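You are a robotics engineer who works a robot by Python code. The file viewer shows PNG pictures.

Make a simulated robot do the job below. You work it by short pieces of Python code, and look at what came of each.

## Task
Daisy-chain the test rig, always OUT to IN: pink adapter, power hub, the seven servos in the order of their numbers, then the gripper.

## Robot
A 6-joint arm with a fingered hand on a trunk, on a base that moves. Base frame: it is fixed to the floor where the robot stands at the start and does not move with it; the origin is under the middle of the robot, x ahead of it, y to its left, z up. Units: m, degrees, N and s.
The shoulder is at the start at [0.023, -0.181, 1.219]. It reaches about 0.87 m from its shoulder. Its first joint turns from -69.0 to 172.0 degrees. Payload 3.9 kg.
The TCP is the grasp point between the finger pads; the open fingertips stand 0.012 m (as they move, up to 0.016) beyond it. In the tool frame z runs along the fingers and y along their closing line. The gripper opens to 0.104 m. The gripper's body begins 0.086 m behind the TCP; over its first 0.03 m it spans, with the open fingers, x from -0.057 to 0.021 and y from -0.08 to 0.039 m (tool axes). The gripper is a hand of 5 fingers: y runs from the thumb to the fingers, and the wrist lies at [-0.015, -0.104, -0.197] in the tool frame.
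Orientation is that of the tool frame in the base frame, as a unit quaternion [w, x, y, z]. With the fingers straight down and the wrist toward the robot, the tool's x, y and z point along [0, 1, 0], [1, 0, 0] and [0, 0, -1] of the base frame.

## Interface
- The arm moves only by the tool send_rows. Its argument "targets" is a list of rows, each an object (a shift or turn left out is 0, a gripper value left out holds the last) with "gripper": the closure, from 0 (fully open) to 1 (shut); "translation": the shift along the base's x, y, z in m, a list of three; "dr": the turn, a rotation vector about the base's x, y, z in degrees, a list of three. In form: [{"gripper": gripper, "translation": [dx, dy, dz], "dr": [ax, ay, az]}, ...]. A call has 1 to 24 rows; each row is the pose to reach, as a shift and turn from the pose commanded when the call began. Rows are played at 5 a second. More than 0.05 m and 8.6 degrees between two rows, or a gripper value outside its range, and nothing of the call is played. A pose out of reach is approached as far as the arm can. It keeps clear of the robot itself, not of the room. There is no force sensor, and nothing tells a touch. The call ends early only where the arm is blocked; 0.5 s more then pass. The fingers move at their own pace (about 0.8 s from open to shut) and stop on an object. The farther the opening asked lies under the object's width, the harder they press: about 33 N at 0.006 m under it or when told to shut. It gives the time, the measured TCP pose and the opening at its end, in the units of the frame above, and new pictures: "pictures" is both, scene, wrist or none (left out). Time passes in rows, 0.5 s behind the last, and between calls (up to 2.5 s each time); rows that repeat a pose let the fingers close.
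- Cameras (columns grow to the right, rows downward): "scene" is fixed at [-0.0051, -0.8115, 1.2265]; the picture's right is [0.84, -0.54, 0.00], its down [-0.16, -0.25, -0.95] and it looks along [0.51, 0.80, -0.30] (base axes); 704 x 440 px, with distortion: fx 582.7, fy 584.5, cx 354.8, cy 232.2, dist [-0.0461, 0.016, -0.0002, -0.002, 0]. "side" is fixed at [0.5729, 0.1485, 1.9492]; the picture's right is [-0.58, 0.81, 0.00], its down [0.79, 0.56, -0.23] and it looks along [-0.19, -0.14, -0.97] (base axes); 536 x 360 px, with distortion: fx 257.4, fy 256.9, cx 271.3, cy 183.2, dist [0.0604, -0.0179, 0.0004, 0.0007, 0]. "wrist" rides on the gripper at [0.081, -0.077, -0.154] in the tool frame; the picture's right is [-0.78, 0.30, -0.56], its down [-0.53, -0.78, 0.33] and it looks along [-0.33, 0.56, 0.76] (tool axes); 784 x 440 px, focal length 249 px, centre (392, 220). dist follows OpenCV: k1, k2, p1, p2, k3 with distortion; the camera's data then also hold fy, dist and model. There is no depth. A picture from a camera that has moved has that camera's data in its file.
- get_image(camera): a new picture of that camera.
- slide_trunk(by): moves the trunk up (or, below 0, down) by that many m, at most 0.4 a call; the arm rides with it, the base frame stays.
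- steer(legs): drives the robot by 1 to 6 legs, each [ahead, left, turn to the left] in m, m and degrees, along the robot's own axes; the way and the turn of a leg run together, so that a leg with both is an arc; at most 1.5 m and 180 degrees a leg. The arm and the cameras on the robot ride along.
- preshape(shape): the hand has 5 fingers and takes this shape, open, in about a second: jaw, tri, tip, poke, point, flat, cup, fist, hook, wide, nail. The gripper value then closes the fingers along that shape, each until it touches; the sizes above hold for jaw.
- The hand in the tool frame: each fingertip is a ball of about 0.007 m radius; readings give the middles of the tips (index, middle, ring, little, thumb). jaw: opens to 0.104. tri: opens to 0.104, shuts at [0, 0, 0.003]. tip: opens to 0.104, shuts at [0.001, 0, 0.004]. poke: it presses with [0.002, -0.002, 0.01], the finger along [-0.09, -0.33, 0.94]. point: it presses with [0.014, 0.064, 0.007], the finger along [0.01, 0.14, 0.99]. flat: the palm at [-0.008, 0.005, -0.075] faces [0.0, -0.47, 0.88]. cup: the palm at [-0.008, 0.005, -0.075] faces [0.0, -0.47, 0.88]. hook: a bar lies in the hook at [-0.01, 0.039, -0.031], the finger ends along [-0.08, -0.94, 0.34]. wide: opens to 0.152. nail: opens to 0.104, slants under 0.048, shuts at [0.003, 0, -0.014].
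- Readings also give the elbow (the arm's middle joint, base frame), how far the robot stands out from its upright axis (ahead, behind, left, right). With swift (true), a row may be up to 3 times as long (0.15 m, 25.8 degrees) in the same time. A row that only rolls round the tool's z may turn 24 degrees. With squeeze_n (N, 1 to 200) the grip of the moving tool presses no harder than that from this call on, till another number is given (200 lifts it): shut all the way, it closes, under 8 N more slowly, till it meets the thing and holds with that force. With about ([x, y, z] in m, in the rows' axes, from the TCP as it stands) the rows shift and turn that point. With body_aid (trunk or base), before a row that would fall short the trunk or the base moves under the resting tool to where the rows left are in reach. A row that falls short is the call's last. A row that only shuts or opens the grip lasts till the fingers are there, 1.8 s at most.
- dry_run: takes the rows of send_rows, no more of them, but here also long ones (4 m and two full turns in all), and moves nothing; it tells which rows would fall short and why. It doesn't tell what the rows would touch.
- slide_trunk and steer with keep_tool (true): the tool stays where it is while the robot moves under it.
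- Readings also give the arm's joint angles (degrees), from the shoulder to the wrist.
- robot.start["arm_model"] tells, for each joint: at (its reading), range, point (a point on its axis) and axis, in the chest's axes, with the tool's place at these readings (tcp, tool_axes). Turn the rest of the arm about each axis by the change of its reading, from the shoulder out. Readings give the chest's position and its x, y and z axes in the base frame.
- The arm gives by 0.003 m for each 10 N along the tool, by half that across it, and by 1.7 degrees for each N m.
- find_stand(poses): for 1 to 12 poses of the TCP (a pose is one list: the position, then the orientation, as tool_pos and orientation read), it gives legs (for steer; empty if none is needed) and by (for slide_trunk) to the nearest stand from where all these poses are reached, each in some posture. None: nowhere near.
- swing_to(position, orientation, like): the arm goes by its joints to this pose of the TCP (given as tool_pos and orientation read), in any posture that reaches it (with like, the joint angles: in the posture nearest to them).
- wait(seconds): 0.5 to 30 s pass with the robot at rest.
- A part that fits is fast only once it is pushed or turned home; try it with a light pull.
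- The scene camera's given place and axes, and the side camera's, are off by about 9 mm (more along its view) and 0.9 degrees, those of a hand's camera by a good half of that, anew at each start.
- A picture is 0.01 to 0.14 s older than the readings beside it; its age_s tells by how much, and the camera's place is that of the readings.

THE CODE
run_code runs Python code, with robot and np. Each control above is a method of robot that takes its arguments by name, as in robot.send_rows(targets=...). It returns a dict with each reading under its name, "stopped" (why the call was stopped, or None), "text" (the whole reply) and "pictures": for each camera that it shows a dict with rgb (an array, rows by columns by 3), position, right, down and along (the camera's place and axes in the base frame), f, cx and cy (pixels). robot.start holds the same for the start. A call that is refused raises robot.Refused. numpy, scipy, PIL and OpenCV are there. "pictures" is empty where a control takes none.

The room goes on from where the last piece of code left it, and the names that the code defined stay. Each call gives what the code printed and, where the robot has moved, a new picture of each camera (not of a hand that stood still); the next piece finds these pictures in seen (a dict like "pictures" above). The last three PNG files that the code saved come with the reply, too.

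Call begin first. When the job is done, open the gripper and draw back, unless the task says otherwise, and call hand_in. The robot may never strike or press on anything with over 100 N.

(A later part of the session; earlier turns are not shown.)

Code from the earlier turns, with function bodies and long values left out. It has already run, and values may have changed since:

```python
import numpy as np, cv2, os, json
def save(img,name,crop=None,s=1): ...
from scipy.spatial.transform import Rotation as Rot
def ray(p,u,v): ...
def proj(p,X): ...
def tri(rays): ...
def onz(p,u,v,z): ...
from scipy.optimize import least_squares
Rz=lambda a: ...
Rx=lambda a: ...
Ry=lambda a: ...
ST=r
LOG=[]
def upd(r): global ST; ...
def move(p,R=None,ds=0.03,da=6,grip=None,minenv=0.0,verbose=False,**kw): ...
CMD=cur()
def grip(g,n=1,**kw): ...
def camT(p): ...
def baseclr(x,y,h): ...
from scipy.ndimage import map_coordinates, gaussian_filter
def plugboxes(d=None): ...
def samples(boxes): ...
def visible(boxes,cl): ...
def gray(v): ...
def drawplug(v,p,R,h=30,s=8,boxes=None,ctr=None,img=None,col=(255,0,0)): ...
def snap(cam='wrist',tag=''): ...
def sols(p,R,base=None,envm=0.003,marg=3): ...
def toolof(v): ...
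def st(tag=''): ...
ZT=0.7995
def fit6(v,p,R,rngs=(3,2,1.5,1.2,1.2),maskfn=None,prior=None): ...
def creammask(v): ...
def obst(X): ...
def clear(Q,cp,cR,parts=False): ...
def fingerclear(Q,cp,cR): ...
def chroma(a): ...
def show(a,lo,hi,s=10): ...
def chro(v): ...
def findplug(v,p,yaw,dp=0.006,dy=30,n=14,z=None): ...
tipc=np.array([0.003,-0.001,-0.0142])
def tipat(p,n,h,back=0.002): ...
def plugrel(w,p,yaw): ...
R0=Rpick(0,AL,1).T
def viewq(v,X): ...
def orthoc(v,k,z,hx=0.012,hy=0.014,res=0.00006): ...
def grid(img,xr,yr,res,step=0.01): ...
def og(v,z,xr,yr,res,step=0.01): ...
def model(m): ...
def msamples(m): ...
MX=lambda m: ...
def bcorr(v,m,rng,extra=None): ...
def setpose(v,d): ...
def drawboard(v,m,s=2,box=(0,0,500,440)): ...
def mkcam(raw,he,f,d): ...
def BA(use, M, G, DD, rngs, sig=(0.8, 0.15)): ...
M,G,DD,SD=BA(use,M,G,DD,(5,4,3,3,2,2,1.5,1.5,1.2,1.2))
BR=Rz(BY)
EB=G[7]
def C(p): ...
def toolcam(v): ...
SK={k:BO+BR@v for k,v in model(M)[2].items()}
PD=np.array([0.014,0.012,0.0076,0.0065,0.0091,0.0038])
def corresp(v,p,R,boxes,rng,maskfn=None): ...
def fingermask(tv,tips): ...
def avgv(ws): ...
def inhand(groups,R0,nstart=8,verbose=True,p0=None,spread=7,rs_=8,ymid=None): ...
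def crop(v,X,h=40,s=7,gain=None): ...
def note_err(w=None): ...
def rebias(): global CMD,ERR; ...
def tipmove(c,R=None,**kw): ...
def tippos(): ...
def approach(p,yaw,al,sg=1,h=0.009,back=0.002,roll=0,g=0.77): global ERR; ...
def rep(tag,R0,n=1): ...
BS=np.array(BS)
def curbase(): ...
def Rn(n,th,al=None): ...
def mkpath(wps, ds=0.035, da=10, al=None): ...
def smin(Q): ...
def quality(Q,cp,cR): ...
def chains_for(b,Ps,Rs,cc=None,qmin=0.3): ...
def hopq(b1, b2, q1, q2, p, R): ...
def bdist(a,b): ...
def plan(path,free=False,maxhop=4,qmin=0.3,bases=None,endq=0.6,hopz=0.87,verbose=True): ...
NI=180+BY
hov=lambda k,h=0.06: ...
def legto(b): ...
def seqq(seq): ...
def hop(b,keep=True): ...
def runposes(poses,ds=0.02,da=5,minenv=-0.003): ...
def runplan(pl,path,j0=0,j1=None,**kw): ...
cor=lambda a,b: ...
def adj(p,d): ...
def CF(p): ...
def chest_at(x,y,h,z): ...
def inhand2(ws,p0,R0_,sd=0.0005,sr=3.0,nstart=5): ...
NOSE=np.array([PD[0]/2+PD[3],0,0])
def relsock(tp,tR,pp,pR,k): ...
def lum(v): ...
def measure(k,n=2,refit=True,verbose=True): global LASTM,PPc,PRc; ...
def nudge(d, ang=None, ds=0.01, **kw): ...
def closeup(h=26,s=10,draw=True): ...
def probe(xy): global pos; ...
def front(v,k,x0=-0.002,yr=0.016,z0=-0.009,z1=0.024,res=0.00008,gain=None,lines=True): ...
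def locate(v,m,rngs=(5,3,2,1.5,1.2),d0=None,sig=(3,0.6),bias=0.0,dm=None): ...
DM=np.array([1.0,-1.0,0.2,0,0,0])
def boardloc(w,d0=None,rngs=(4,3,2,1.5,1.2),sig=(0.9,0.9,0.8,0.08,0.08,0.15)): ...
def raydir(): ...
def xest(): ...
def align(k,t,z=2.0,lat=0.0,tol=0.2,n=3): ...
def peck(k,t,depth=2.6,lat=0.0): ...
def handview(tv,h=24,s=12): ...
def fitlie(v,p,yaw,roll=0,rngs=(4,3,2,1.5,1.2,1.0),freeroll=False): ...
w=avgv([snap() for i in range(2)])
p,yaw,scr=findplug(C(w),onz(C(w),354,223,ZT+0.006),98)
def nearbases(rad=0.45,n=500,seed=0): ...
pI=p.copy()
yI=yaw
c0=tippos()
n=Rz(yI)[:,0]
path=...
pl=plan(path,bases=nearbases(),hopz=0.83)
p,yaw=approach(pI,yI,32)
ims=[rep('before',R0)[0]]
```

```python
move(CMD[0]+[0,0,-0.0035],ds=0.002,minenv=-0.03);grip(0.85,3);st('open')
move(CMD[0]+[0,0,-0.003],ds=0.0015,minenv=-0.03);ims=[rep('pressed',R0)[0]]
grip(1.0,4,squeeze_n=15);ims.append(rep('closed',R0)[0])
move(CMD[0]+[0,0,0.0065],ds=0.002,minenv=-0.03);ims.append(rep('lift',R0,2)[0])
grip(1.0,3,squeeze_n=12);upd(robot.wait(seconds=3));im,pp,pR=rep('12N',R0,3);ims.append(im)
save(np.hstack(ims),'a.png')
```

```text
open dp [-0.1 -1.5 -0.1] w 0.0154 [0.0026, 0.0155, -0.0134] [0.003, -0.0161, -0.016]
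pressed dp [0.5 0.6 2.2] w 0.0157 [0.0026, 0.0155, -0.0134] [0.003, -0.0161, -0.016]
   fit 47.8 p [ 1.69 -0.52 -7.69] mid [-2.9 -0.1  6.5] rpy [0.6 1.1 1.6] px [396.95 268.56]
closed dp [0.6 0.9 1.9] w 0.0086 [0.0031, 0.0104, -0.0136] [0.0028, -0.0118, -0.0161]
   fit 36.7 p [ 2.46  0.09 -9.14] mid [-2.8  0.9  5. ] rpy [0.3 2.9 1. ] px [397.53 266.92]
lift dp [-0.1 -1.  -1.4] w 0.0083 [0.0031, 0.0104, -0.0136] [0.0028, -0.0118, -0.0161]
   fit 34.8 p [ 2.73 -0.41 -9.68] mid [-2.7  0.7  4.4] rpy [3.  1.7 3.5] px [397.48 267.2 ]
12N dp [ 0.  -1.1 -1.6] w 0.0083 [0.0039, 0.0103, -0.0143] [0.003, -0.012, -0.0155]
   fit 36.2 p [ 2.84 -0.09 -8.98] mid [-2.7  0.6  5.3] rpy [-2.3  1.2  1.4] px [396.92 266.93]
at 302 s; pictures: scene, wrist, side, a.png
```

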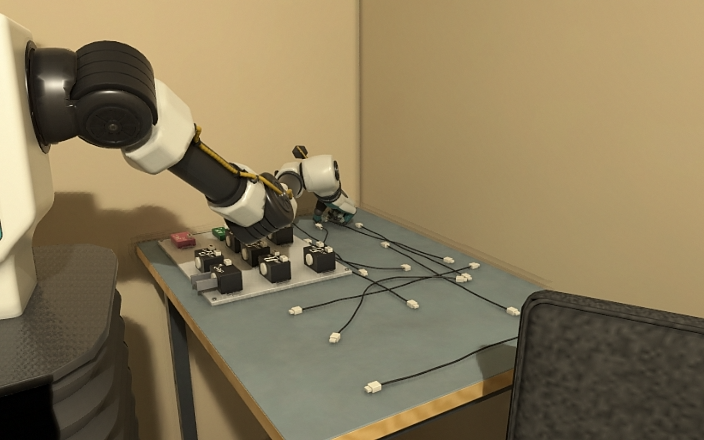

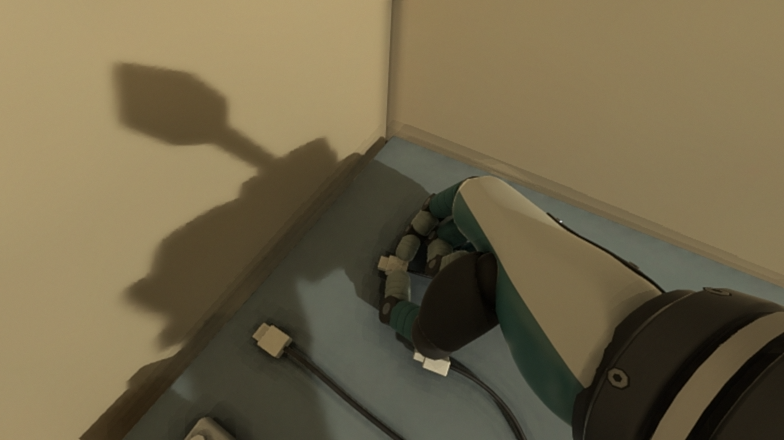

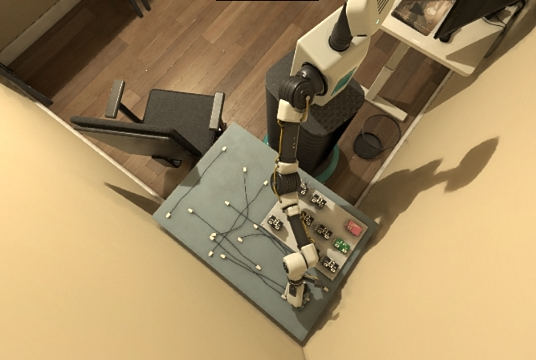

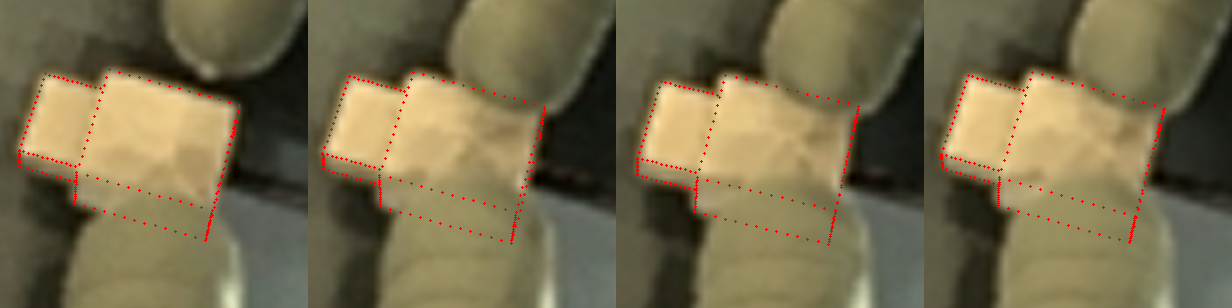

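```python
def setdepth(p,u):
    c=toolcam(LOG[-1] if 'dist' not in LOG[-1] else LOG[0])['position'];d=p-c;up=R0[:,2];return c+d*(u-c@up)/(d@up)
def track_plug(ws,p0,R0_,free=1.0,nstart=1):
    tv=toolcam(avgv(ws));B=plugboxes();X=list(samples(B))[0];mf=fingermask(tv,ws[0]['tips']);vd=p0-tv['position'];vd/=np.linalg.norm(vd);best=[];rs=np.random.RandomState(1);g=lum(tv)
    for i in range(nstart):
        x=np.r_[rs.randn(3)*0.6,0,0,rs.randn()*3,0]*(i>0)
        pose=lambda x:(p0+x[:3]/1000,R0_@Rot.from_rotvec(x[3:6],degrees=True).as_matrix())
        for rng in (1.6,1.4,1.1,1.0):
            idx,t,nr,w=corresp(tv,*pose(x),B,rng,mf)
            a=map_coordinates(g,(t+nr*0.8)[:,::-1].T,order=1)-map_coordinates(g,(t-nr*0.8)[:,::-1].T,order=1);pol=np.tanh(a/25)
            def f(x):
                p,R=pose(x);return np.r_[w*(((proj(tv,p+X[idx]@R.T)-t)*nr).sum(1)-(0.35+x[6])*pol),0.4*np.r_[(x[:3]@R0[:,2])/0.05,x[3:6]/(np.array([0.5,0.5,2.0])*free),x[6]/0.2,x[:3]/3]]
            s=least_squares(f,x,loss='soft_l1',f_scale=0.3);x=s.x
        r=s.fun[:len(w)]/np.maximum(w,1e-6);best.append((np.sum(w*np.exp(-0.5*(r/0.35)**2)),*pose(x),x))
    b=max(best,key=lambda b:b[0]);return b[1],b[2],b[0],b[3],tv
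PP=setdepth(pp,0.0100);PR=R0@Rot.from_rotvec([0,1.2,1.5],degrees=True).as_matrix()
for g in (LOG[-6:-5],LOG[-5:-3],LOG[-3:]):
    a,b,s_,x,tv=track_plug(g,PP,PR,4,3);print(round(s_),np.round(x,2))
PP,PR=a,b;print(PP*1000)
c0=tippos()
wp=[[*c0,100,0],[0.68,0.37,0.90,102,5],[0.66,0.30,1.13,140,45],[0.62,0.30,1.145,175,60],[0.618,0.375,1.145,178,60],[0.613,0.37,1.112,178,60],[0.56,0.33,1.04,NI,65],[0.50,0.32,0.96,NI,80],[0.44,0.385,0.92,NI,90],[*hov('HI'),NI,90],[*hov('HI',0),NI,90]]
path=mkpath(wp);BS=BS[BS[:,3]>1.1];pl=plan(path)
print([(j,np.round(path[j][0]+path[j][1]@tipc,2).tolist()) for j in range(8,len(path),2)])
```

```text
35 [-0.39  0.3  -0.24  0.11  0.49  0.95 -0.44]
32 [-0.33 -0.1  -0.2   0.43  0.29  1.79 -0.4 ]
36 [-0.02  0.1  -0.01 -0.62  0.03  0.47 -0.44]
[ 3.2511 -0.3923 -9.7589]
cover [105 145 154 172 182 178 182 162 159 151 168 210 247 296 348 317 304 275 291 314 336 356 375 362 324 316 291 310 307 301 288 240]
hop 1 200 163 reach 31 of 31
base [-0.06 -0.06 76.1   1.17] poses 0 22 u 0.88 [ 42.  36.  49.  19. -44.  58.] [ 29.  47. 111.  23. -87. -17.]
base [-0.19 -0.18 85.65  1.17] poses 22 31 u 1.29 [ 52.  47.  65.  22. -68. -38.] [ 42.  22.  52. -31. -40. -14.]
[(8, [0.67, 0.32, 1.06]), (10, [0.66, 0.3, 1.13]), (12, [0.64, 0.3, 1.14]), (14, [0.62, 0.3, 1.14]), (16, [0.62, 0.35, 1.14]), (18, [0.61, 0.37, 1.11]), (20, [0.58, 0.34, 1.06]), (22, [0.54, 0.33, 1.01]), (24, [0.5, 0.32, 0.96]), (26, [0.46, 0.36, 0.93]), (28, [0.43, 0.4, 0.91]), (30, [0.42, 0.42, 0.87])]
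at 302 s; pictures: none, as the robot has not moved
```

```python
def track_plug(ws,p0,R0_,free=1.0,nstart=1):
    tv=toolcam(avgv(ws));B=plugboxes();X=list(samples(B))[0];mf=fingermask(tv,ws[0]['tips']);best=[];rs=np.random.RandomState(1);g=lum(tv)
    for i in range(nstart):
        x=np.r_[rs.randn(3)*0.6,0,0,rs.randn()*3,0,0]*(i>0)
        pose=lambda x:(p0+x[:3]/1000,R0_@Rot.from_rotvec(x[3:6],degrees=True).as_matrix())
        for rng in (1.6,1.4,1.1,1.0):
            idx,t,nr,w=corresp(tv,*pose(x),B,rng,mf)
            _,_,_,f0,f1,_,_=visible(B,(tv['position']-pose(x)[0])@pose(x)[1]);sil=((f0<=0)|(f1<=0))[idx]
            a=map_coordinates(g,(t+nr*0.8)[:,::-1].T,order=1)-map_coordinates(g,(t-nr*0.8)[:,::-1].T,order=1);pol=np.tanh(a/25)
            def f(x):
                p,R=pose(x);return np.r_[w*(((proj(tv,p+X[idx]@R.T)-t)*nr).sum(1)-(0.2+x[6])*pol+(x[7]-0.27)*sil),0.4*np.r_[(x[:3]@R0[:,2])/0.05,x[3:6]/(np.array([0.5,0.5,2.0])*free),x[6:8]/0.12,x[:3]/3]]
            s=least_squares(f,x,loss='soft_l1',f_scale=0.3);x=s.x
        r=s.fun[:len(w)]/np.maximum(w,1e-6);best.append((np.sum(w*np.exp(-0.5*(r/0.35)**2)),*pose(x),x))
    b=max(best,key=lambda b:b[0]);return b[1],b[2],b[0],b[3],tv
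a,b,s_,x,tv=track_plug(LOG[-3:],PP,PR,2,3);print(round(s_),np.round(x,2));PP,PR=a,b
runplan(pl,path,0,17);upd(robot.wait(seconds=2));st()
```

```text
36 [ 0.04  0.01  0.03  0.2   0.21 -0.27 -0.05 -0.01]
 dp [-0.3  0.2 -0.5] w 0.0079 [0.0039, 0.0103, -0.0143] [0.003, -0.012, -0.0155]
at 313 s; pictures: scene, wrist, side
```

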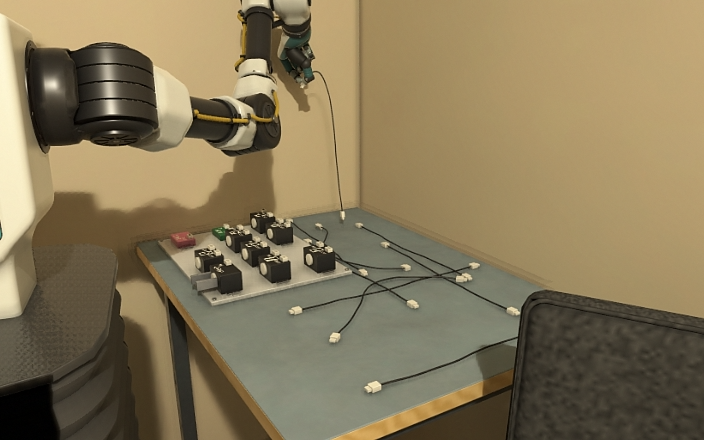

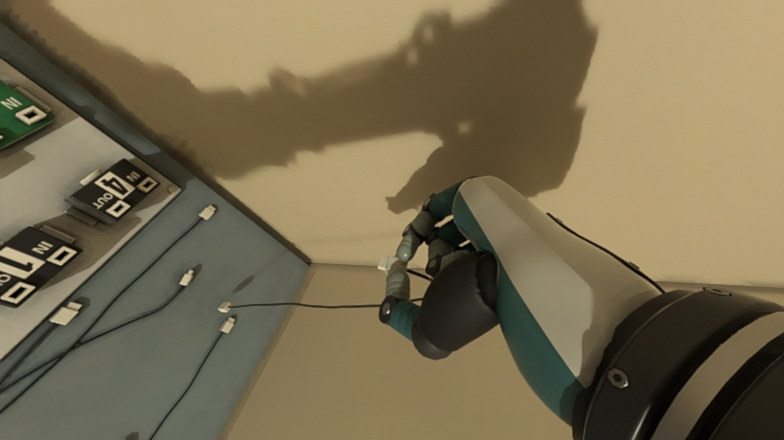

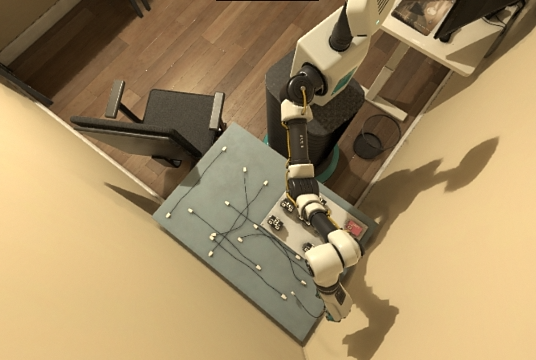

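```python
sv=CF(seen['scene']);wv=C(seen['wrist']);print('hang',tri([ray(sv,343,216),ray(wv,224,307)]))
off=np.array([0.005,0.02,0]);runposes([(path[17][0]+off,path[17][1])]);upd(robot.wait(seconds=1.5))
runposes([(p+off*f,R) for (p,R),f in zip(path[18:23],(1,1,0.7,0.4,0))],ds=0.012)
runplan(pl,path,22,25,ds=0.012)
w=snap();save(og(C(w),ZT+0.004,(0.5,0.8),(0.15,0.47),0.0005,0.05),'a.png')
runplan(pl,path,25,29,ds=0.012);st()
```

```text
hang (array([0.692 , 0.3337, 0.8271]), [np.float64(0.00013064355642450372), np.float64(0.00013064355642445)])
hop to [-0.187 -0.175 85.8    1.17 ] want [-0.186 -0.176 85.646  1.17 ] u 0.94 tool moved [ 2.2 -0.  -0.8] q [ 52.  48.  66.  22. -69. -37.]
 dp [-1.4 -1.9 -1.1] w 0.0079 [0.0039, 0.0103, -0.0143] [0.003, -0.012, -0.0155]
at 334 s; pictures: scene, wrist, side, a.png
```

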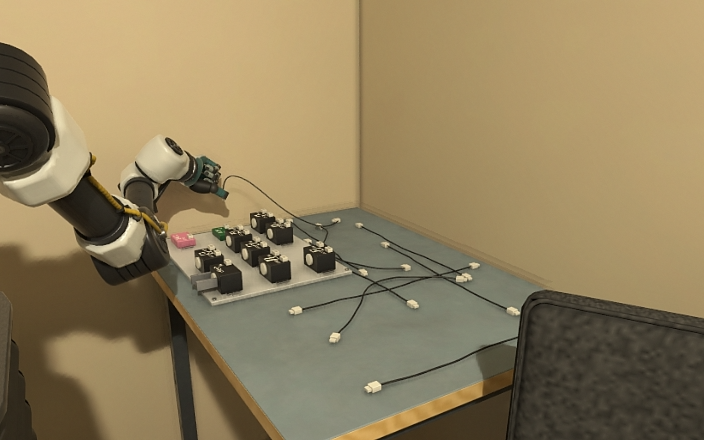

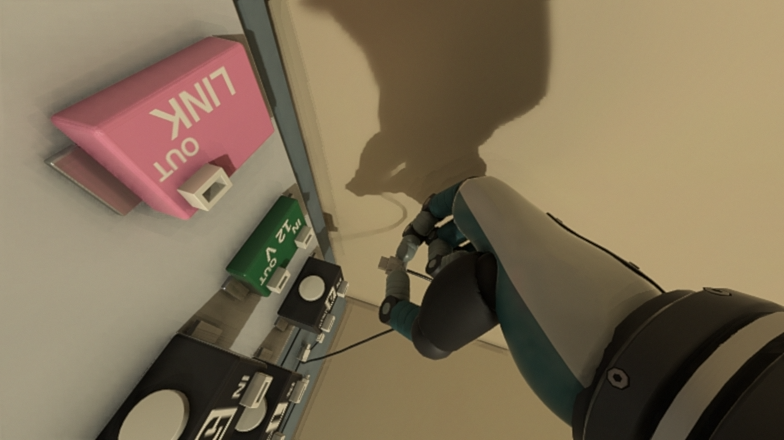

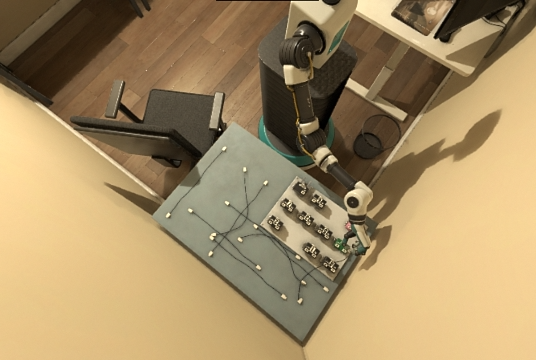

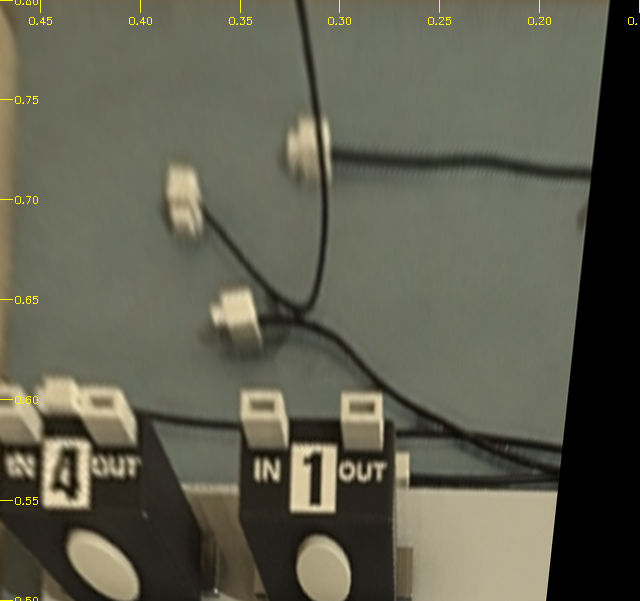

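```python
def boardloc(w,rngs=(3,2,1.5,1.2),sig=(0.8,0.8,0.8,0.07,0.07,0.12)):
    v=C(w);d,sc1,sw,s=locate(v,M,rngs,DM.copy(),sig,EB,DM);v2=setpose(v,d)
    c,Rc=camT(v2);tv=toolcam(w);ct,Rt=camT(tv);R=Rc@Rt.T;cov=np.linalg.inv(s.jac.T@s.jac)*0.45**2
    return c-R@ct,R,v2,d,(round(sc1),round(sw),np.round(np.sqrt(np.diag(cov)),2))
HIST=[]
def measure(k,n=1,verbose=True,free=1.0,nstart=1,**kw):
    global PPc,PRc,LASTM
    ws=[snap() for i in range(n)];w=avgv(ws)
    tp,tR,v2,d,info=boardloc(w,**kw)
    PPc,PRc,s_,x,tv=track_plug(ws,PP,PR,free,nstart)
    r,a=relsock(tp,tR,PPc,PRc,k);dd=(SK[k]-v2['position'])@BR
    LASTM=dict(tp=tp,tR=tR,v=v2,r=r,a=a,k=k,w=w,d=d,e=(tp-CMD[0])@BR*1000,lat=r[1]-r[0]*dd[1]/dd[0],x=x,cmd=(CMD[0]-SK[k])@BR*1000,raw=(toolof(w)[0]-CMD[0])@BR*1000,rd=(np.array(ST['tool_pos'])-CMD[0])@BR*1000,tn=dd[1]/dd[0]);HIST.append(LASTM)
    if verbose: print('rel',np.round(r,2),'lat %.2f'%LASTM['lat'],'ang',np.round(a,1),'| e',np.round(LASTM['e'],2),'d',np.round(d[:3],1),info[0],info[2][0],'| plug',round(s_),np.round(x[:3],2),np.round(x[5],1),'w',ST['grip_width'])
    return r,a
k='HI';DM=np.zeros(6);ds_=[]
r,a=measure(k,2,free=2,nstart=4,rngs=(5,4,3,2,1.5,1.2),sig=(3,3,2,0.07,0.07,0.4));ds_.append(LASTM['d']);DM=np.r_[LASTM['d'][:3],0,0,LASTM['d'][5]];print(LASTM['d'])
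for z in (45,35,25):
    nudge(np.array([0,0,z])-r,-a if z==45 else None);r,a=measure(k,1,sig=(2,2,1,0.07,0.07,0.3));ds_.append(LASTM['d'])
print(np.round(ds_,2));DM=np.mean(ds_,0)*[1,1,1,0,0,1]
for z in (15,8,3):
    nudge(np.array([0,0,z])-r*[0,1,1]);r,a=measure(k,1)
save(np.hstack([closeup(24,9),front(LASTM['v'],k,res=0.0000764)[:432]]),'a.png')
```

```text
rel [-2.15 -2.32 57.55] lat -1.33 ang [-0.8 -1.6  0.9] | e [-1.16 -2.49 -2.2 ] d [-1.9  0.2 -0.4] 67 0.31 | plug 30 [ 0.09 -0.13  0.06] -0.9 w 0.0079
[-1.8686  0.1928 -0.4367  0.0116  0.0137 -0.0368]
rel [ 0.56 -0.3  45.82] lat -0.55 ang [-0.4 -0.1 -0.2] | e [-0.62 -2.76 -1.39] d [-0.3 -0.4  0.5] 61 0.34 | plug 30 [ 0.08 -0.03  0.05] -0.4 w 0.0079
rel [-0.55  0.33 33.54] lat 0.57 ang [-0.5 -0.1 -0.2] | e [-1.17 -2.41 -2.86] d [-0.5 -0.2  0. ] 32 0.43 | plug 29 [ 0.07 -0.03  0.04] -0.4 w 0.0079
rel [-0.69 -0.33 25.61] lat -0.02 ang [-0.2 -0.  -0.1] | e [-1.84 -2.71 -2.22] d [-1.  -1.   0.3] 25 0.53 | plug 31 [ 0.1  -0.11  0.06] -0.6 w 0.0079
[[-1.87  0.19 -0.44  0.01  0.01 -0.04]
 [-0.33 -0.37  0.47  0.   -0.   -0.01]
 [-0.53 -0.16  0.02  0.02  0.   -0.01]
 [-1.04 -1.03  0.33  0.02  0.    0.02]]
rel [-0.84 -0.13 15.85] lat 0.24 ang [-0.4 -0.1 -0. ] | e [-2.   -2.8  -1.39] d [-0.3  0.1  1.1] 20 0.63 | plug 31 [ 0.08 -0.1   0.05] -0.4 w 0.0079
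rel [-0.19 -0.55  8.9 ] lat -0.47 ang [-0.4  0.3 -0.1] | e [-1.29 -3.35 -0.54] d [-0.2 -0.4  0.3] 22 0.51 | plug 32 [ 0.09 -0.12  0.06] -0.4 w 0.0079
rel [-0.89  0.94  2.9 ] lat 1.33 ang [-0.2  0.1 -0.1] | e [-2.02 -2.42 -0.55] d [ 0.2 -2.   0.2] 17 0.75 | plug 35 [ 0.14 -0.16  0.09] -0.7 w 0.0079
at 338 s; pictures: scene, wrist, side, a.png
```

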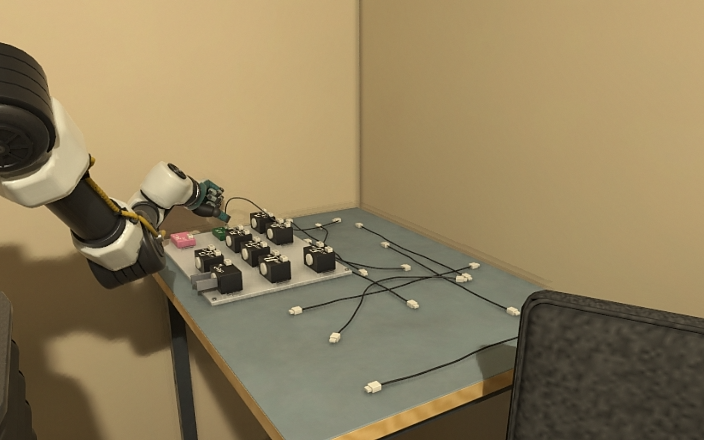

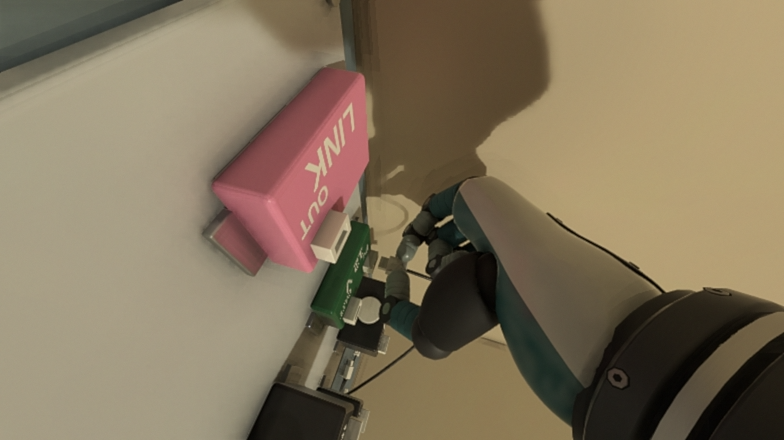

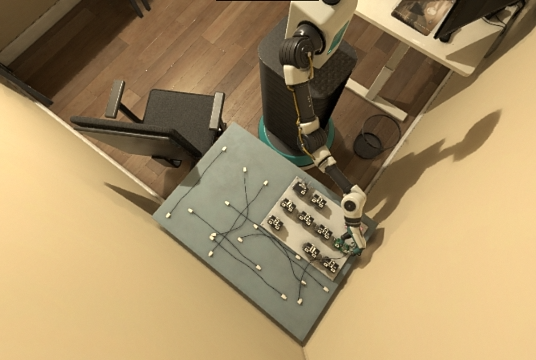

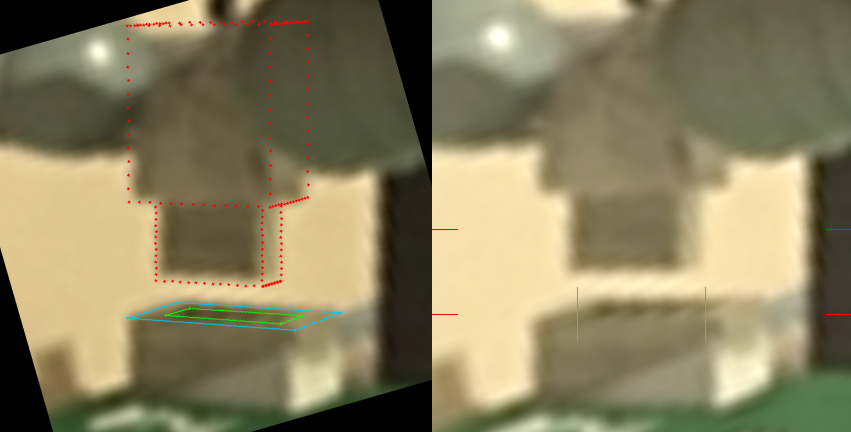

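```python
def ln(tag):
    measure(k,1,False);m=LASTM;print(tag,'cmd',np.round(m['cmd']-c00,2),'vis',np.round(m['e']+m['cmd']-c00-e00,2),'lat %.2f z %.2f'%(m['lat'],m['r'][2]),'raw',np.round(m['raw'],1),'rd',np.round(m['rd'],1),ST['joint angles'])
nudge([0,0,3]);measure(k,1,False);c00=LASTM['cmd'].copy();e00=LASTM['e'].copy()
ln('now')
for i in range(2): upd(robot.wait(seconds=1));ln('wait')
for d in [(0,-0.3,0)]*5+[(0,0.3,0)]*3+[(0,0,-0.4)]*4:
    nudge(d);ln(str(d))
```

```text
now cmd [0. 0. 0.] vis [-0.02 -0.    0.01] lat 0.76 z 5.93 raw [-1.6 -1.8 -0.9] rd [-1.5 -3.1 -0.8] [41.8, 21.8, 0.0, 54.3, -29.1, -42.3, -14.6]
wait cmd [0. 0. 0.] vis [0.05 0.   0.15] lat 0.70 z 6.08 raw [-1.5 -1.8 -0.9] rd [-1.5 -3.  -0.7] [41.8, 21.8, 0.0, 54.3, -29.1, -42.3, -14.6]
wait cmd [0. 0. 0.] vis [-0.   -0.01  0.07] lat 0.71 z 6.03 raw [-1.5 -1.8 -0.9] rd [-1.4 -3.1 -0.8] [41.8, 21.8, 0.0, 54.3, -29.1, -42.3, -14.6]
(0, -0.3, 0) cmd [ 0.  -0.3  0. ] vis [ 0.38  0.23 -0.42] lat 0.78 z 5.54 raw [-1.1 -1.3 -1.4] rd [-1.2 -2.5 -1.3] [41.9, 21.8, 0.0, 54.0, -29.2, -42.2, -14.5]
(0, -0.3, 0) cmd [ 0.  -0.6  0. ] vis [ 0.51 -0.3  -0.8 ] lat 0.21 z 5.14 raw [-1.1 -1.6 -2.1] rd [-0.7 -1.7 -1.3] [41.8, 21.8, 0.0, 54.2, -29.1, -42.2, -14.5]
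(0, -0.3, 0) cmd [ 0.  -0.9  0. ] vis [ 0.34 -0.82  0.27] lat -0.28 z 6.20 raw [-1.3 -1.7 -0.3] rd [-2.3 -1.1  0.8] [41.6, 21.9, 0.0, 54.5, -28.9, -42.4, -14.7]
(0, -0.3, 0) cmd [ 0.  -1.2  0. ] vis [ 0.75 -0.83 -0.32] lat -0.47 z 5.62 raw [-0.8 -1.4 -0.9] rd [-0.4 -1.2  0.6] [41.7, 21.9, 0.0, 54.3, -29.0, -42.3, -14.6]
(0, -0.3, 0) cmd [ 0.  -1.5  0. ] vis [ 0.94 -1.34 -0.56] lat -1.06 z 5.39 raw [-1.1 -1.8 -1.9] rd [-0.4 -1.4  0.4] [41.5, 22.0, 0.0, 54.5, -28.9, -42.3, -14.6]
(0, 0.3, 0) cmd [ 0.  -1.2  0. ] vis [ 1.04 -1.38 -0.56] lat -1.15 z 5.38 raw [-1.  -2.1 -1.8] rd [-0.8 -2.8  0.1] [41.5, 22.0, 0.0, 54.5, -28.9, -42.3, -14.6]
(0, 0.3, 0) cmd [ 0.  -0.9  0. ] vis [ 1.09 -1.39 -0.59] lat -1.18 z 5.33 raw [-1.  -2.4 -1.9] rd [-0.7 -3.1  0.1] [41.5, 22.0, 0.0, 54.5, -28.9, -42.3, -14.6]
(0, 0.3, 0) cmd [ 0.  -0.6  0. ] vis [ 1.36 -0.61 -1.06] lat -0.54 z 4.90 raw [ 0.4 -1.4 -2.1] rd [-1.9 -1.6 -1.7] [41.7, 21.9, 0.0, 54.2, -29.1, -42.2, -14.5]
(0, 0, -0.4) cmd [ 0.  -0.6 -0.4] vis [ 1.69 -0.37 -1.11] lat -0.43 z 4.84 raw [ 0.4 -1.4 -1.6] rd [-2.  -1.5 -1.2] [41.7, 21.9, 0.0, 54.2, -29.1, -42.2, -14.5]
(0, 0, -0.4) cmd [ 0.  -0.6 -0.8] vis [ 1.64 -0.34 -1.11] lat -0.36 z 4.81 raw [ 0.2 -1.4 -1.2] rd [-2.  -1.5 -0.8] [41.7, 21.9, 0.0, 54.2, -29.1, -42.2, -14.5]
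(0, 0, -0.4) cmd [ 0.  -0.6 -1.2] vis [ 0.39 -0.09 -2.05] lat 0.43 z 3.82 raw [-0.9 -0.6 -2.9] rd [-2.5 -1.9 -0.5] [41.8, 21.8, 0.0, 53.7, -29.4, -41.9, -14.2]
(0, 0, -0.4) cmd [ 0.  -0.6 -1.6] vis [ 0.31  0.22 -2.  ] lat 0.75 z 3.89 raw [-1.1 -0.4 -2.3] rd [-2.5 -1.8  0.1] [41.8, 21.8, 0.0, 53.7, -29.4, -41.9, -14.2]
at 346 s; pictures: scene, wrist, side
```

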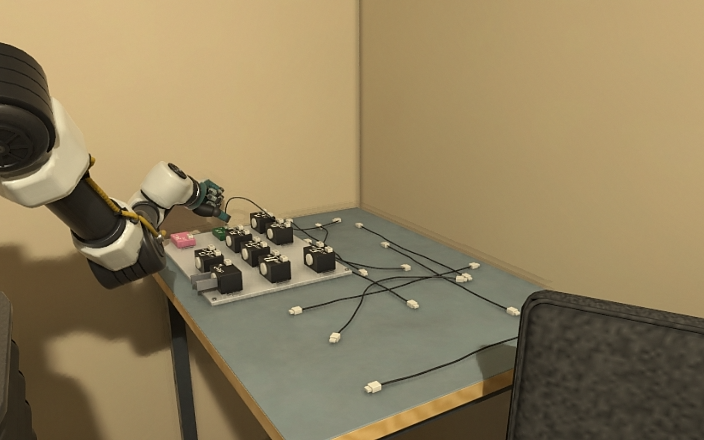

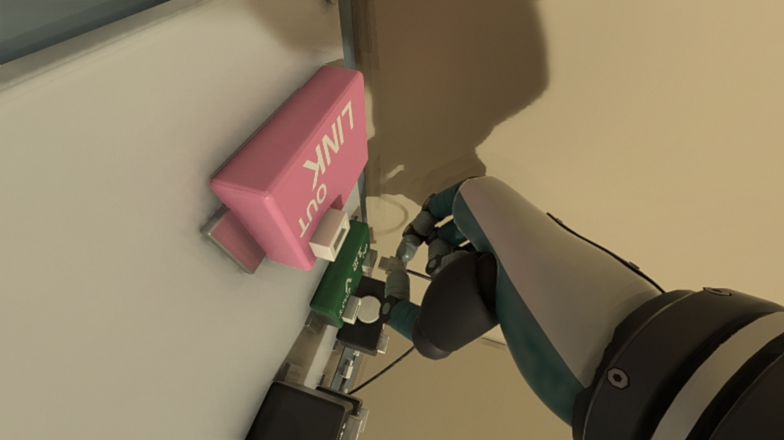

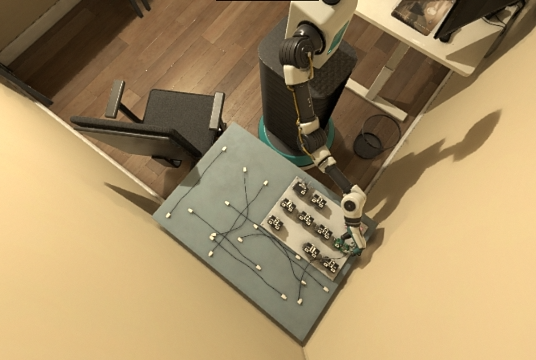

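```python
def ebar(n=14): return np.mean([h['e'] for h in HIST[-n:]],0)
E0=np.mean([h['e'] for h in HIST[-20:]],0);print(E0)
def nosecmd():
    # where the nose would be if the arm were unloaded and on its mean bias (mm, relative to the socket)
    p,R=CMD;return (p+R@(PPc+PRc@NOSE)-SK[LASTM['k']])@BR*1000+E0
def aim(x,lat,z,**kw):
    tn=LASTM['tn'];nudge(np.array([x,x*tn+lat,z])-nosecmd(),**kw)
def ln(tag=''):
    measure(k,1,False);m=LASTM;nc=nosecmd();lag=m['e']-E0
    print(tag,'aim',np.round(nc,1),'x %.2f lat %.2f z %.2f'%(m['r'][0],m['lat'],m['r'][2]),'lag',np.round(lag,1),'plug',np.round(m['x'][:3],2),np.round(m['x'][5],1),'w',ST['grip_width']);return m['r'][2],lag[2]
aim(0,0,1.5);ln()
aim(0,0,0.3);ln()
aim(0,0,-1.0);z,lag=ln()
aim(0,0,-2.0);z,lag=ln()
save(front(LASTM['v'],k),'a.png')
```

```text
[-1.3995 -2.8256 -0.9669]
 aim [-0.  0.  1.] x -0.37 lat 0.85 z 1.25 lag [-0.4  0.7  0.3] plug [ 0.55 -0.21  0.35] -0.9 w 0.0079
 aim [0.  0.  0.5] x -0.57 lat 0.65 z 0.56 lag [-0.6  0.5  0.1] plug [ 0.39 -0.25  0.24] -1.1 w 0.0079
 aim [ 0.   0.  -0.8] x -0.45 lat 0.55 z 0.62 lag [-0.5  0.4  1.5] plug [ 0.24 -0.13  0.15] -0.7 w 0.0079
 aim [ 0.  -0.2 -1.6] x -0.41 lat 0.30 z -0.57 lag [-0.5  0.4  1.1] plug [-0.08 -0.07 -0.05] 0.4 w 0.0083
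at 348 s; pictures: scene, wrist, side, a.png
```

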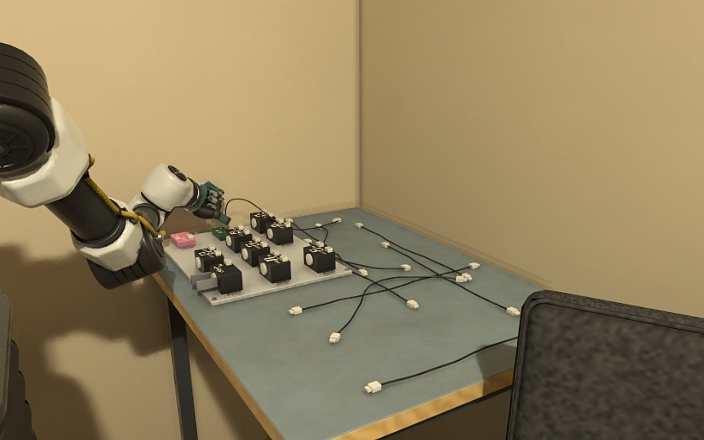

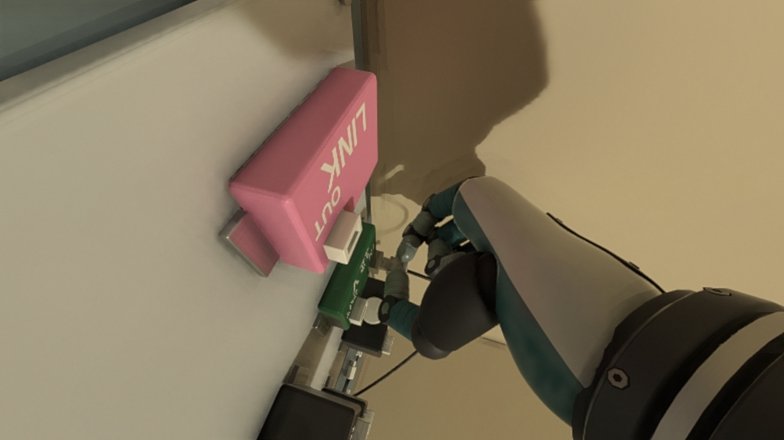

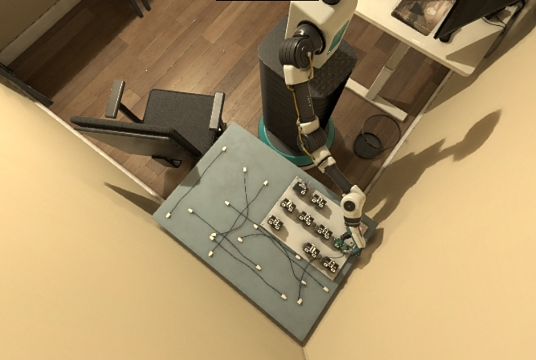

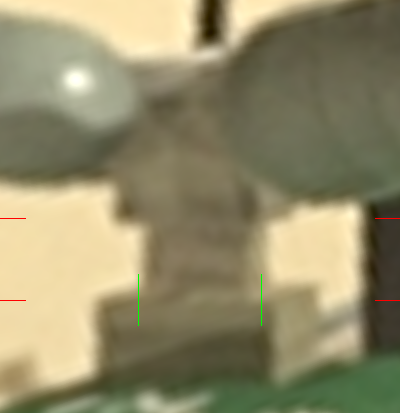

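```python
zb=LASTM['r'][2]
for i,(x,l) in enumerate([(0,-0.6),(0.8,-0.3),(0.8,0.3),(0,0.4),(-0.8,0),(-0.6,-0.7),(0.2,-0.9),(0.8,-0.5),(0,-0.3),(-0.8,-0.3),(0.8,-0.3),(0,-0.3)]):
    aim(x,l,zb-1.3);z,lag=ln((x,l));zb=z
    if z<-5.8: break
save(front(LASTM['v'],k),'a.png')
```

```text
(0, -0.6) aim [ 0.  -0.2 -1.4] x -0.06 lat 0.29 z -0.44 lag [-0.1  0.5  1. ] plug [-0.43  0.06 -0.27] -0.7 w 0.008
(0.8, -0.3) aim [ 0.8  0.4 -1.7] x 0.40 lat 0.32 z -0.58 lag [-0.4  0.2  1.2] plug [-0.44  0.28 -0.28] -1.3 w 0.008
(0.8, 0.3) aim [ 0.8  0.7 -1.9] x 0.56 lat 0.30 z -0.58 lag [-0.3 -0.1  1.3] plug [-0.47  0.3  -0.29] -1.5 w 0.008
(0, 0.4) aim [ 0.   0.4 -1.9] x 0.50 lat 0.34 z -0.62 lag [0.5 0.3 1.3] plug [-0.46  0.27 -0.29] -1.5 w 0.008
(-0.8, 0) aim [-0.8 -0.  -2.1] x -0.00 lat 0.15 z -0.46 lag [0.8 0.2 1.7] plug [-0.32  0.56 -0.2 ] -1.6 w 0.0079
(-0.6, -0.7) aim [-0.6 -0.6 -2. ] x -0.29 lat 0.18 z -0.59 lag [0.3 0.7 1.5] plug [-0.08  0.68 -0.05] -2.5 w 0.0079
(0.2, -0.9) aim [ 0.2 -0.8 -2. ] x -0.46 lat 0.13 z -0.59 lag [-0.7  0.7  1.4] plug [-0.03  0.8  -0.02] -2.1 w 0.0078
(0.8, -0.5) aim [ 0.8 -0.  -1.7] x 0.27 lat -0.01 z -0.58 lag [-0.6  0.2  1.1] plug [-0.23  0.91 -0.14] -2.1 w 0.0079
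(0, -0.3) aim [ 0.  -0.4 -1.9] x 0.28 lat -0.01 z -0.71 lag [0.2 0.5 1.2] plug [-0.21  0.94 -0.13] -1.7 w 0.0079
(-0.8, -0.3) aim [-0.8 -0.8 -2.6] x -0.34 lat 0.05 z -1.55 lag [0.4 0.7 1.1] plug [0.28 0.62 0.17] -2.5 w 0.0079
(0.8, -0.3) aim [ 0.8 -0.1 -2.6] x -0.21 lat 0.11 z -2.03 lag [-1.   0.2  0.6] plug [0.09 0.29 0.05] -3.2 w 0.008
(0, -0.3) aim [ 0.  -0.3 -3.3] x -0.18 lat 0.07 z -1.99 lag [-0.2  0.3  1.3] plug [0.07 0.31 0.04] -3.2 w 0.0079
at 354 s; pictures: scene, wrist, side, a.png
```

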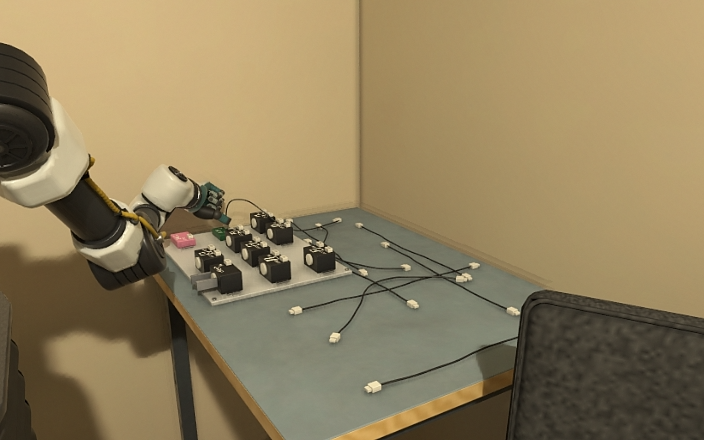

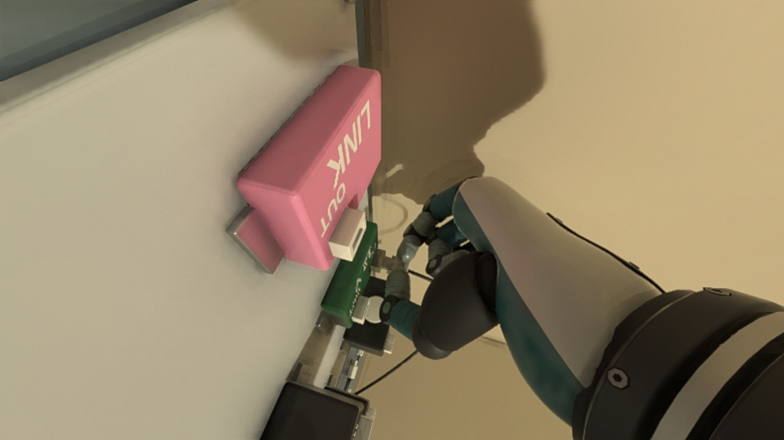

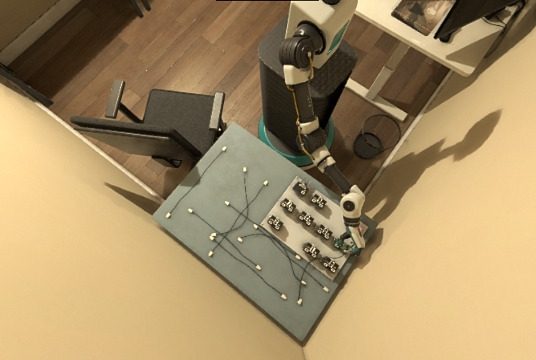

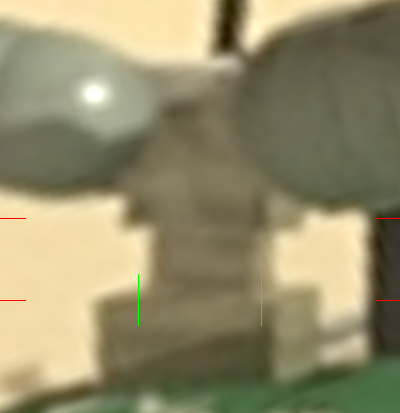

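```python
for i,(x,l) in enumerate([(-0.8,-0.2),(0.6,0),(-0.6,0.4),(0.4,-0.4),(-1.0,0),(0.6,0.2),(-0.3,0),(0,0)]):
    aim(x,l,zb-1.6);z,lag=ln((x,l));zb=z
    if z<-5.8: break
save(front(LASTM['v'],k),'a.png')
```

```text
(-0.8, -0.2) aim [-0.8 -0.8 -3.4] x -0.52 lat 0.17 z -1.89 lag [0.2 0.8 1.6] plug [-0.07 -0.11 -0.05] -3.9 w 0.0078
(0.6, 0) aim [ 0.6 -0.2 -3.2] x -0.32 lat 0.00 z -1.72 lag [-1.   0.1  1.5] plug [-0.37 -0.1  -0.23] -1.9 w 0.0078
(-0.6, 0.4) aim [-0.6 -0.  -3.5] x -0.95 lat 0.19 z -1.81 lag [-0.4 -0.2  1.7] plug [-0.2  -0.49 -0.13] -2.9 w 0.0078
(0.4, -0.4) aim [ 0.4 -0.7 -3.1] x -1.00 lat 0.04 z -1.60 lag [-1.5  0.3  1.5] plug [-0.48 -0.29 -0.3 ] -0.1 w 0.0078
(-1.0, 0) aim [-1.  -0.1 -3.3] x -0.86 lat 0.26 z -1.67 lag [0.1 0.  1.7] plug [-0.41 -0.44 -0.26] -2.2 w 0.0078
(0.6, 0.2) aim [ 0.6 -0.  -3. ] x -0.29 lat 0.14 z -1.91 lag [-1.   0.1  1.1] plug [-0.66 -0.64 -0.41] -0.9 w 0.008
(-0.3, 0) aim [-0.3 -0.3 -3.4] x -0.48 lat 0.28 z -1.88 lag [-0.2  0.5  1.5] plug [-0.77 -0.85 -0.49] -1.1 w 0.0081
(0, 0) aim [-0.  -0.1 -3.5] x -0.47 lat 0.29 z -1.97 lag [-0.5  0.2  1.6] plug [-0.74 -0.86 -0.46] -0.8 w 0.0081
at 358 s; pictures: scene, wrist, side, a.png
```

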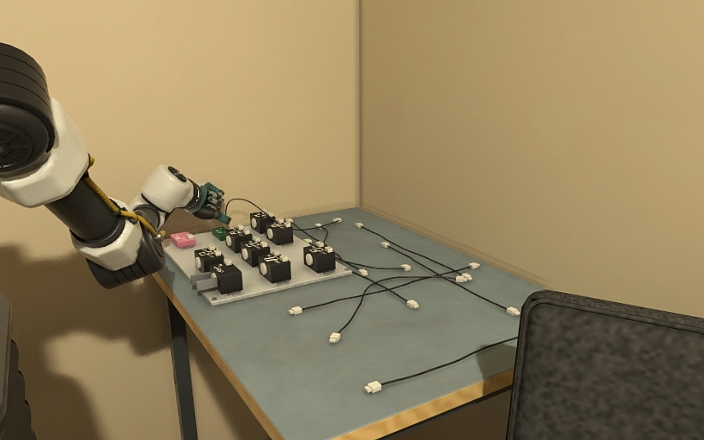

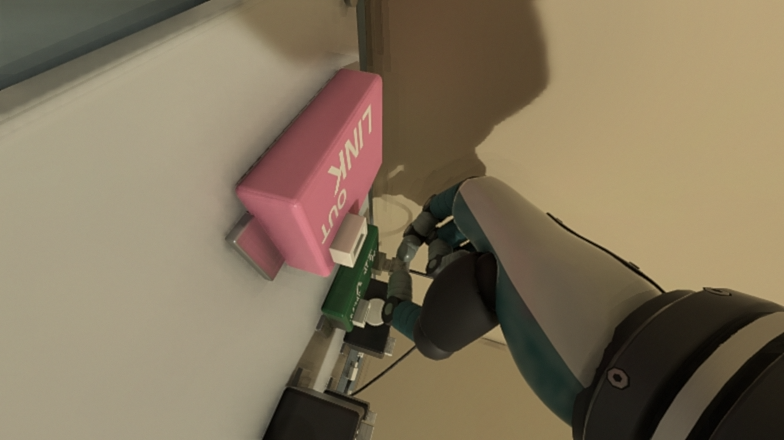

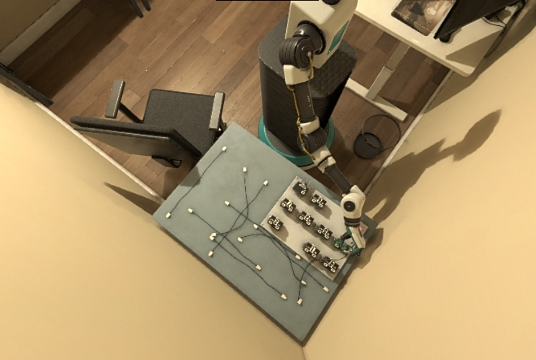

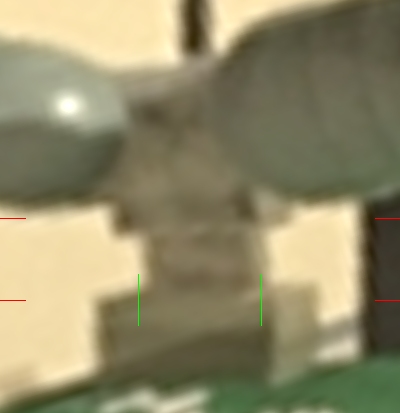

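```python
aim(-0.3,0,-2.6);ln()
grip(1.0,3,squeeze_n=20);ln('20N')
ims=[]
for L in (2,3,4,5,6):
    aim(-0.3+0.3*L,-0.3*L,zb-L);z,lag=ln(L);ims.append(front(LASTM['v'],k,res=0.0001))
    if z<-3 or ST['grip_width']<0.005: break
save(np.hstack(ims),'a.png')
```

```text
aim [-0.3 -0.2 -2.7] x -0.84 lat 0.24 z -1.93 lag [-0.6  0.1  0.8] plug [-0.66 -0.83 -0.41] -0.4 w 0.008
20N aim [-0.3  0.1 -3.3] x -0.77 lat 0.19 z -1.67 lag [-0.5 -0.2  1.7] plug [-0.12 -0.53 -0.08] -0.1 w 0.0077
2 aim [ 0.3 -0.3 -3.9] x 0.08 lat 0.13 z -1.85 lag [-0.3  0.5  2.1] plug [-0.2  -0.39 -0.13] -0.4 w 0.0076
3 aim [ 0.6 -0.7 -4.9] x 0.08 lat 0.10 z -1.87 lag [-0.6  0.8  3.1] plug [-0.24 -0.37 -0.15] -0.2 w 0.0076
4 aim [ 0.9 -0.6 -5.8] x 0.23 lat 0.02 z -1.97 lag [-0.7  0.7  3.9] plug [-0.38 -0.16 -0.24] -0.2 w 0.0076
5 aim [ 1.2 -1.  -6.8] x 0.21 lat -0.21 z -4.14 lag [-1.1  0.9  2.7] plug [-0.51 -0.09 -0.32] 0.3 w 0.0076
at 361 s; pictures: scene, wrist, side, a.png
```

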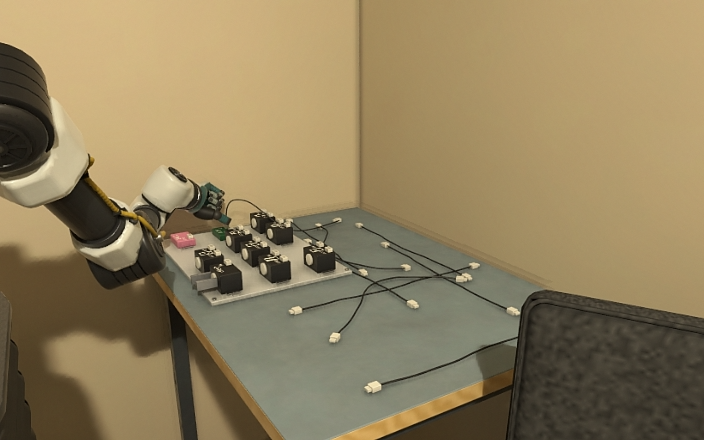

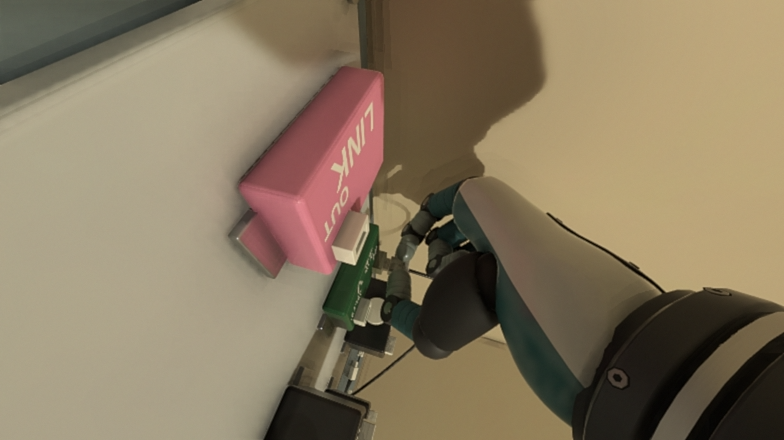

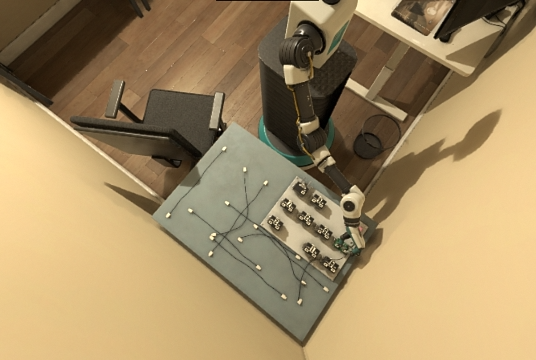

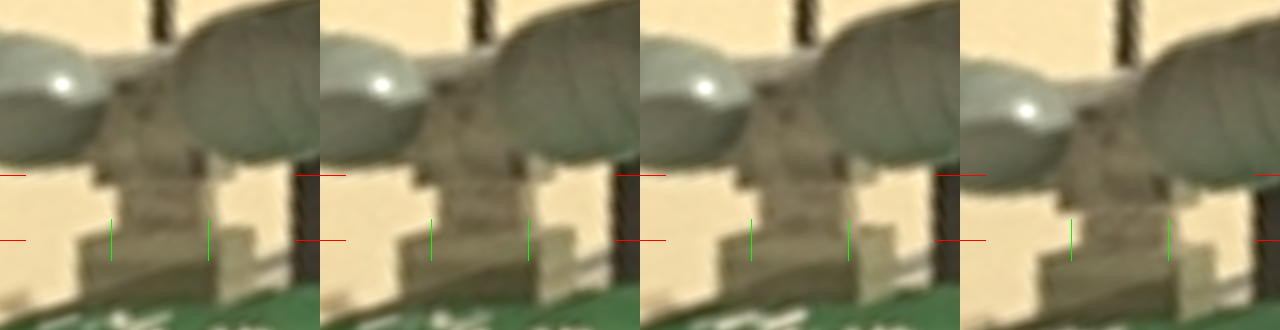

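```python
for m in HIST[-6:]: print(np.round(m['e'],1),np.round(m['raw'],1),np.round(m['rd'],1),np.round(m['d'],2))
w=LASTM['w']
save(np.hstack([drawboard(HIST[-2]['v'],M,5,(290,190,410,400)),drawboard(LASTM['v'],M,5,(290,190,410,400))]),'a.png')
```

```text
[-2.  -2.7 -0.2] [-1.3 -1.5 -1.5] [-1.  -1.7  0.3] [-0.76 -1.19  1.33  0.    0.01  0.21]
[-1.9 -3.   0.7] [-1.7 -0.7  0.1] [-1.1 -1.4  1. ] [-0.23 -2.26  0.62  0.    0.01  0.13]
[-1.7 -2.4  1.1] [-1.9 -0.1  0.6] [-0.9 -1.1  0. ] [ 0.15 -2.23  0.54  0.    0.01  0.07]
[-2.  -2.   2.1] [-2.3  0.1  1.6] [-1.2 -0.7  1.1] [ 0.24 -2.14  0.54  0.    0.01  0.08]
[-2.1 -2.1  2.9] [-1.3 -1.9  2.9] [-1.4 -0.9  1.8] [-0.83 -0.18  0.06  0.    0.    0.16]
[-2.5 -1.9  1.8] [-1.7 -1.4  1.3] [-2.3 -2.   2.9] [-0.79 -0.45  0.49  0.    0.    0.17]
Traceback (most recent call last):
  File "code86", line 4, in <module>
    save(np.hstack([drawboard(HIST[-2]['v'],M,5,(290,190,410,400)),drawboard(LASTM['v'],M,5,(290,190,410,400))]),'a.png')
    ~~~~^^^^^^^^^^^^^^^^^^^^^^^^^^^^^^^^^^^^^^^^^^^^^^^^^^^^^^^^^^^^^^^^^^^^^^^^^^^^^^^^^^^^^^^^^^^^^^^^^^^^^^^^^^^^^^^^^
  File "code1", line 14, in save
    Image.fromarray(np.ascontiguousarray(img)).save(name)
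    ~~~~~~~~~~~~~~~^^^^^^^^^^^^^^^^^^^^^^^^^^^
TypeError: Cannot handle this data type: (1, 1, 3), <f4
at 361 s; pictures: none, as the robot has not moved
```

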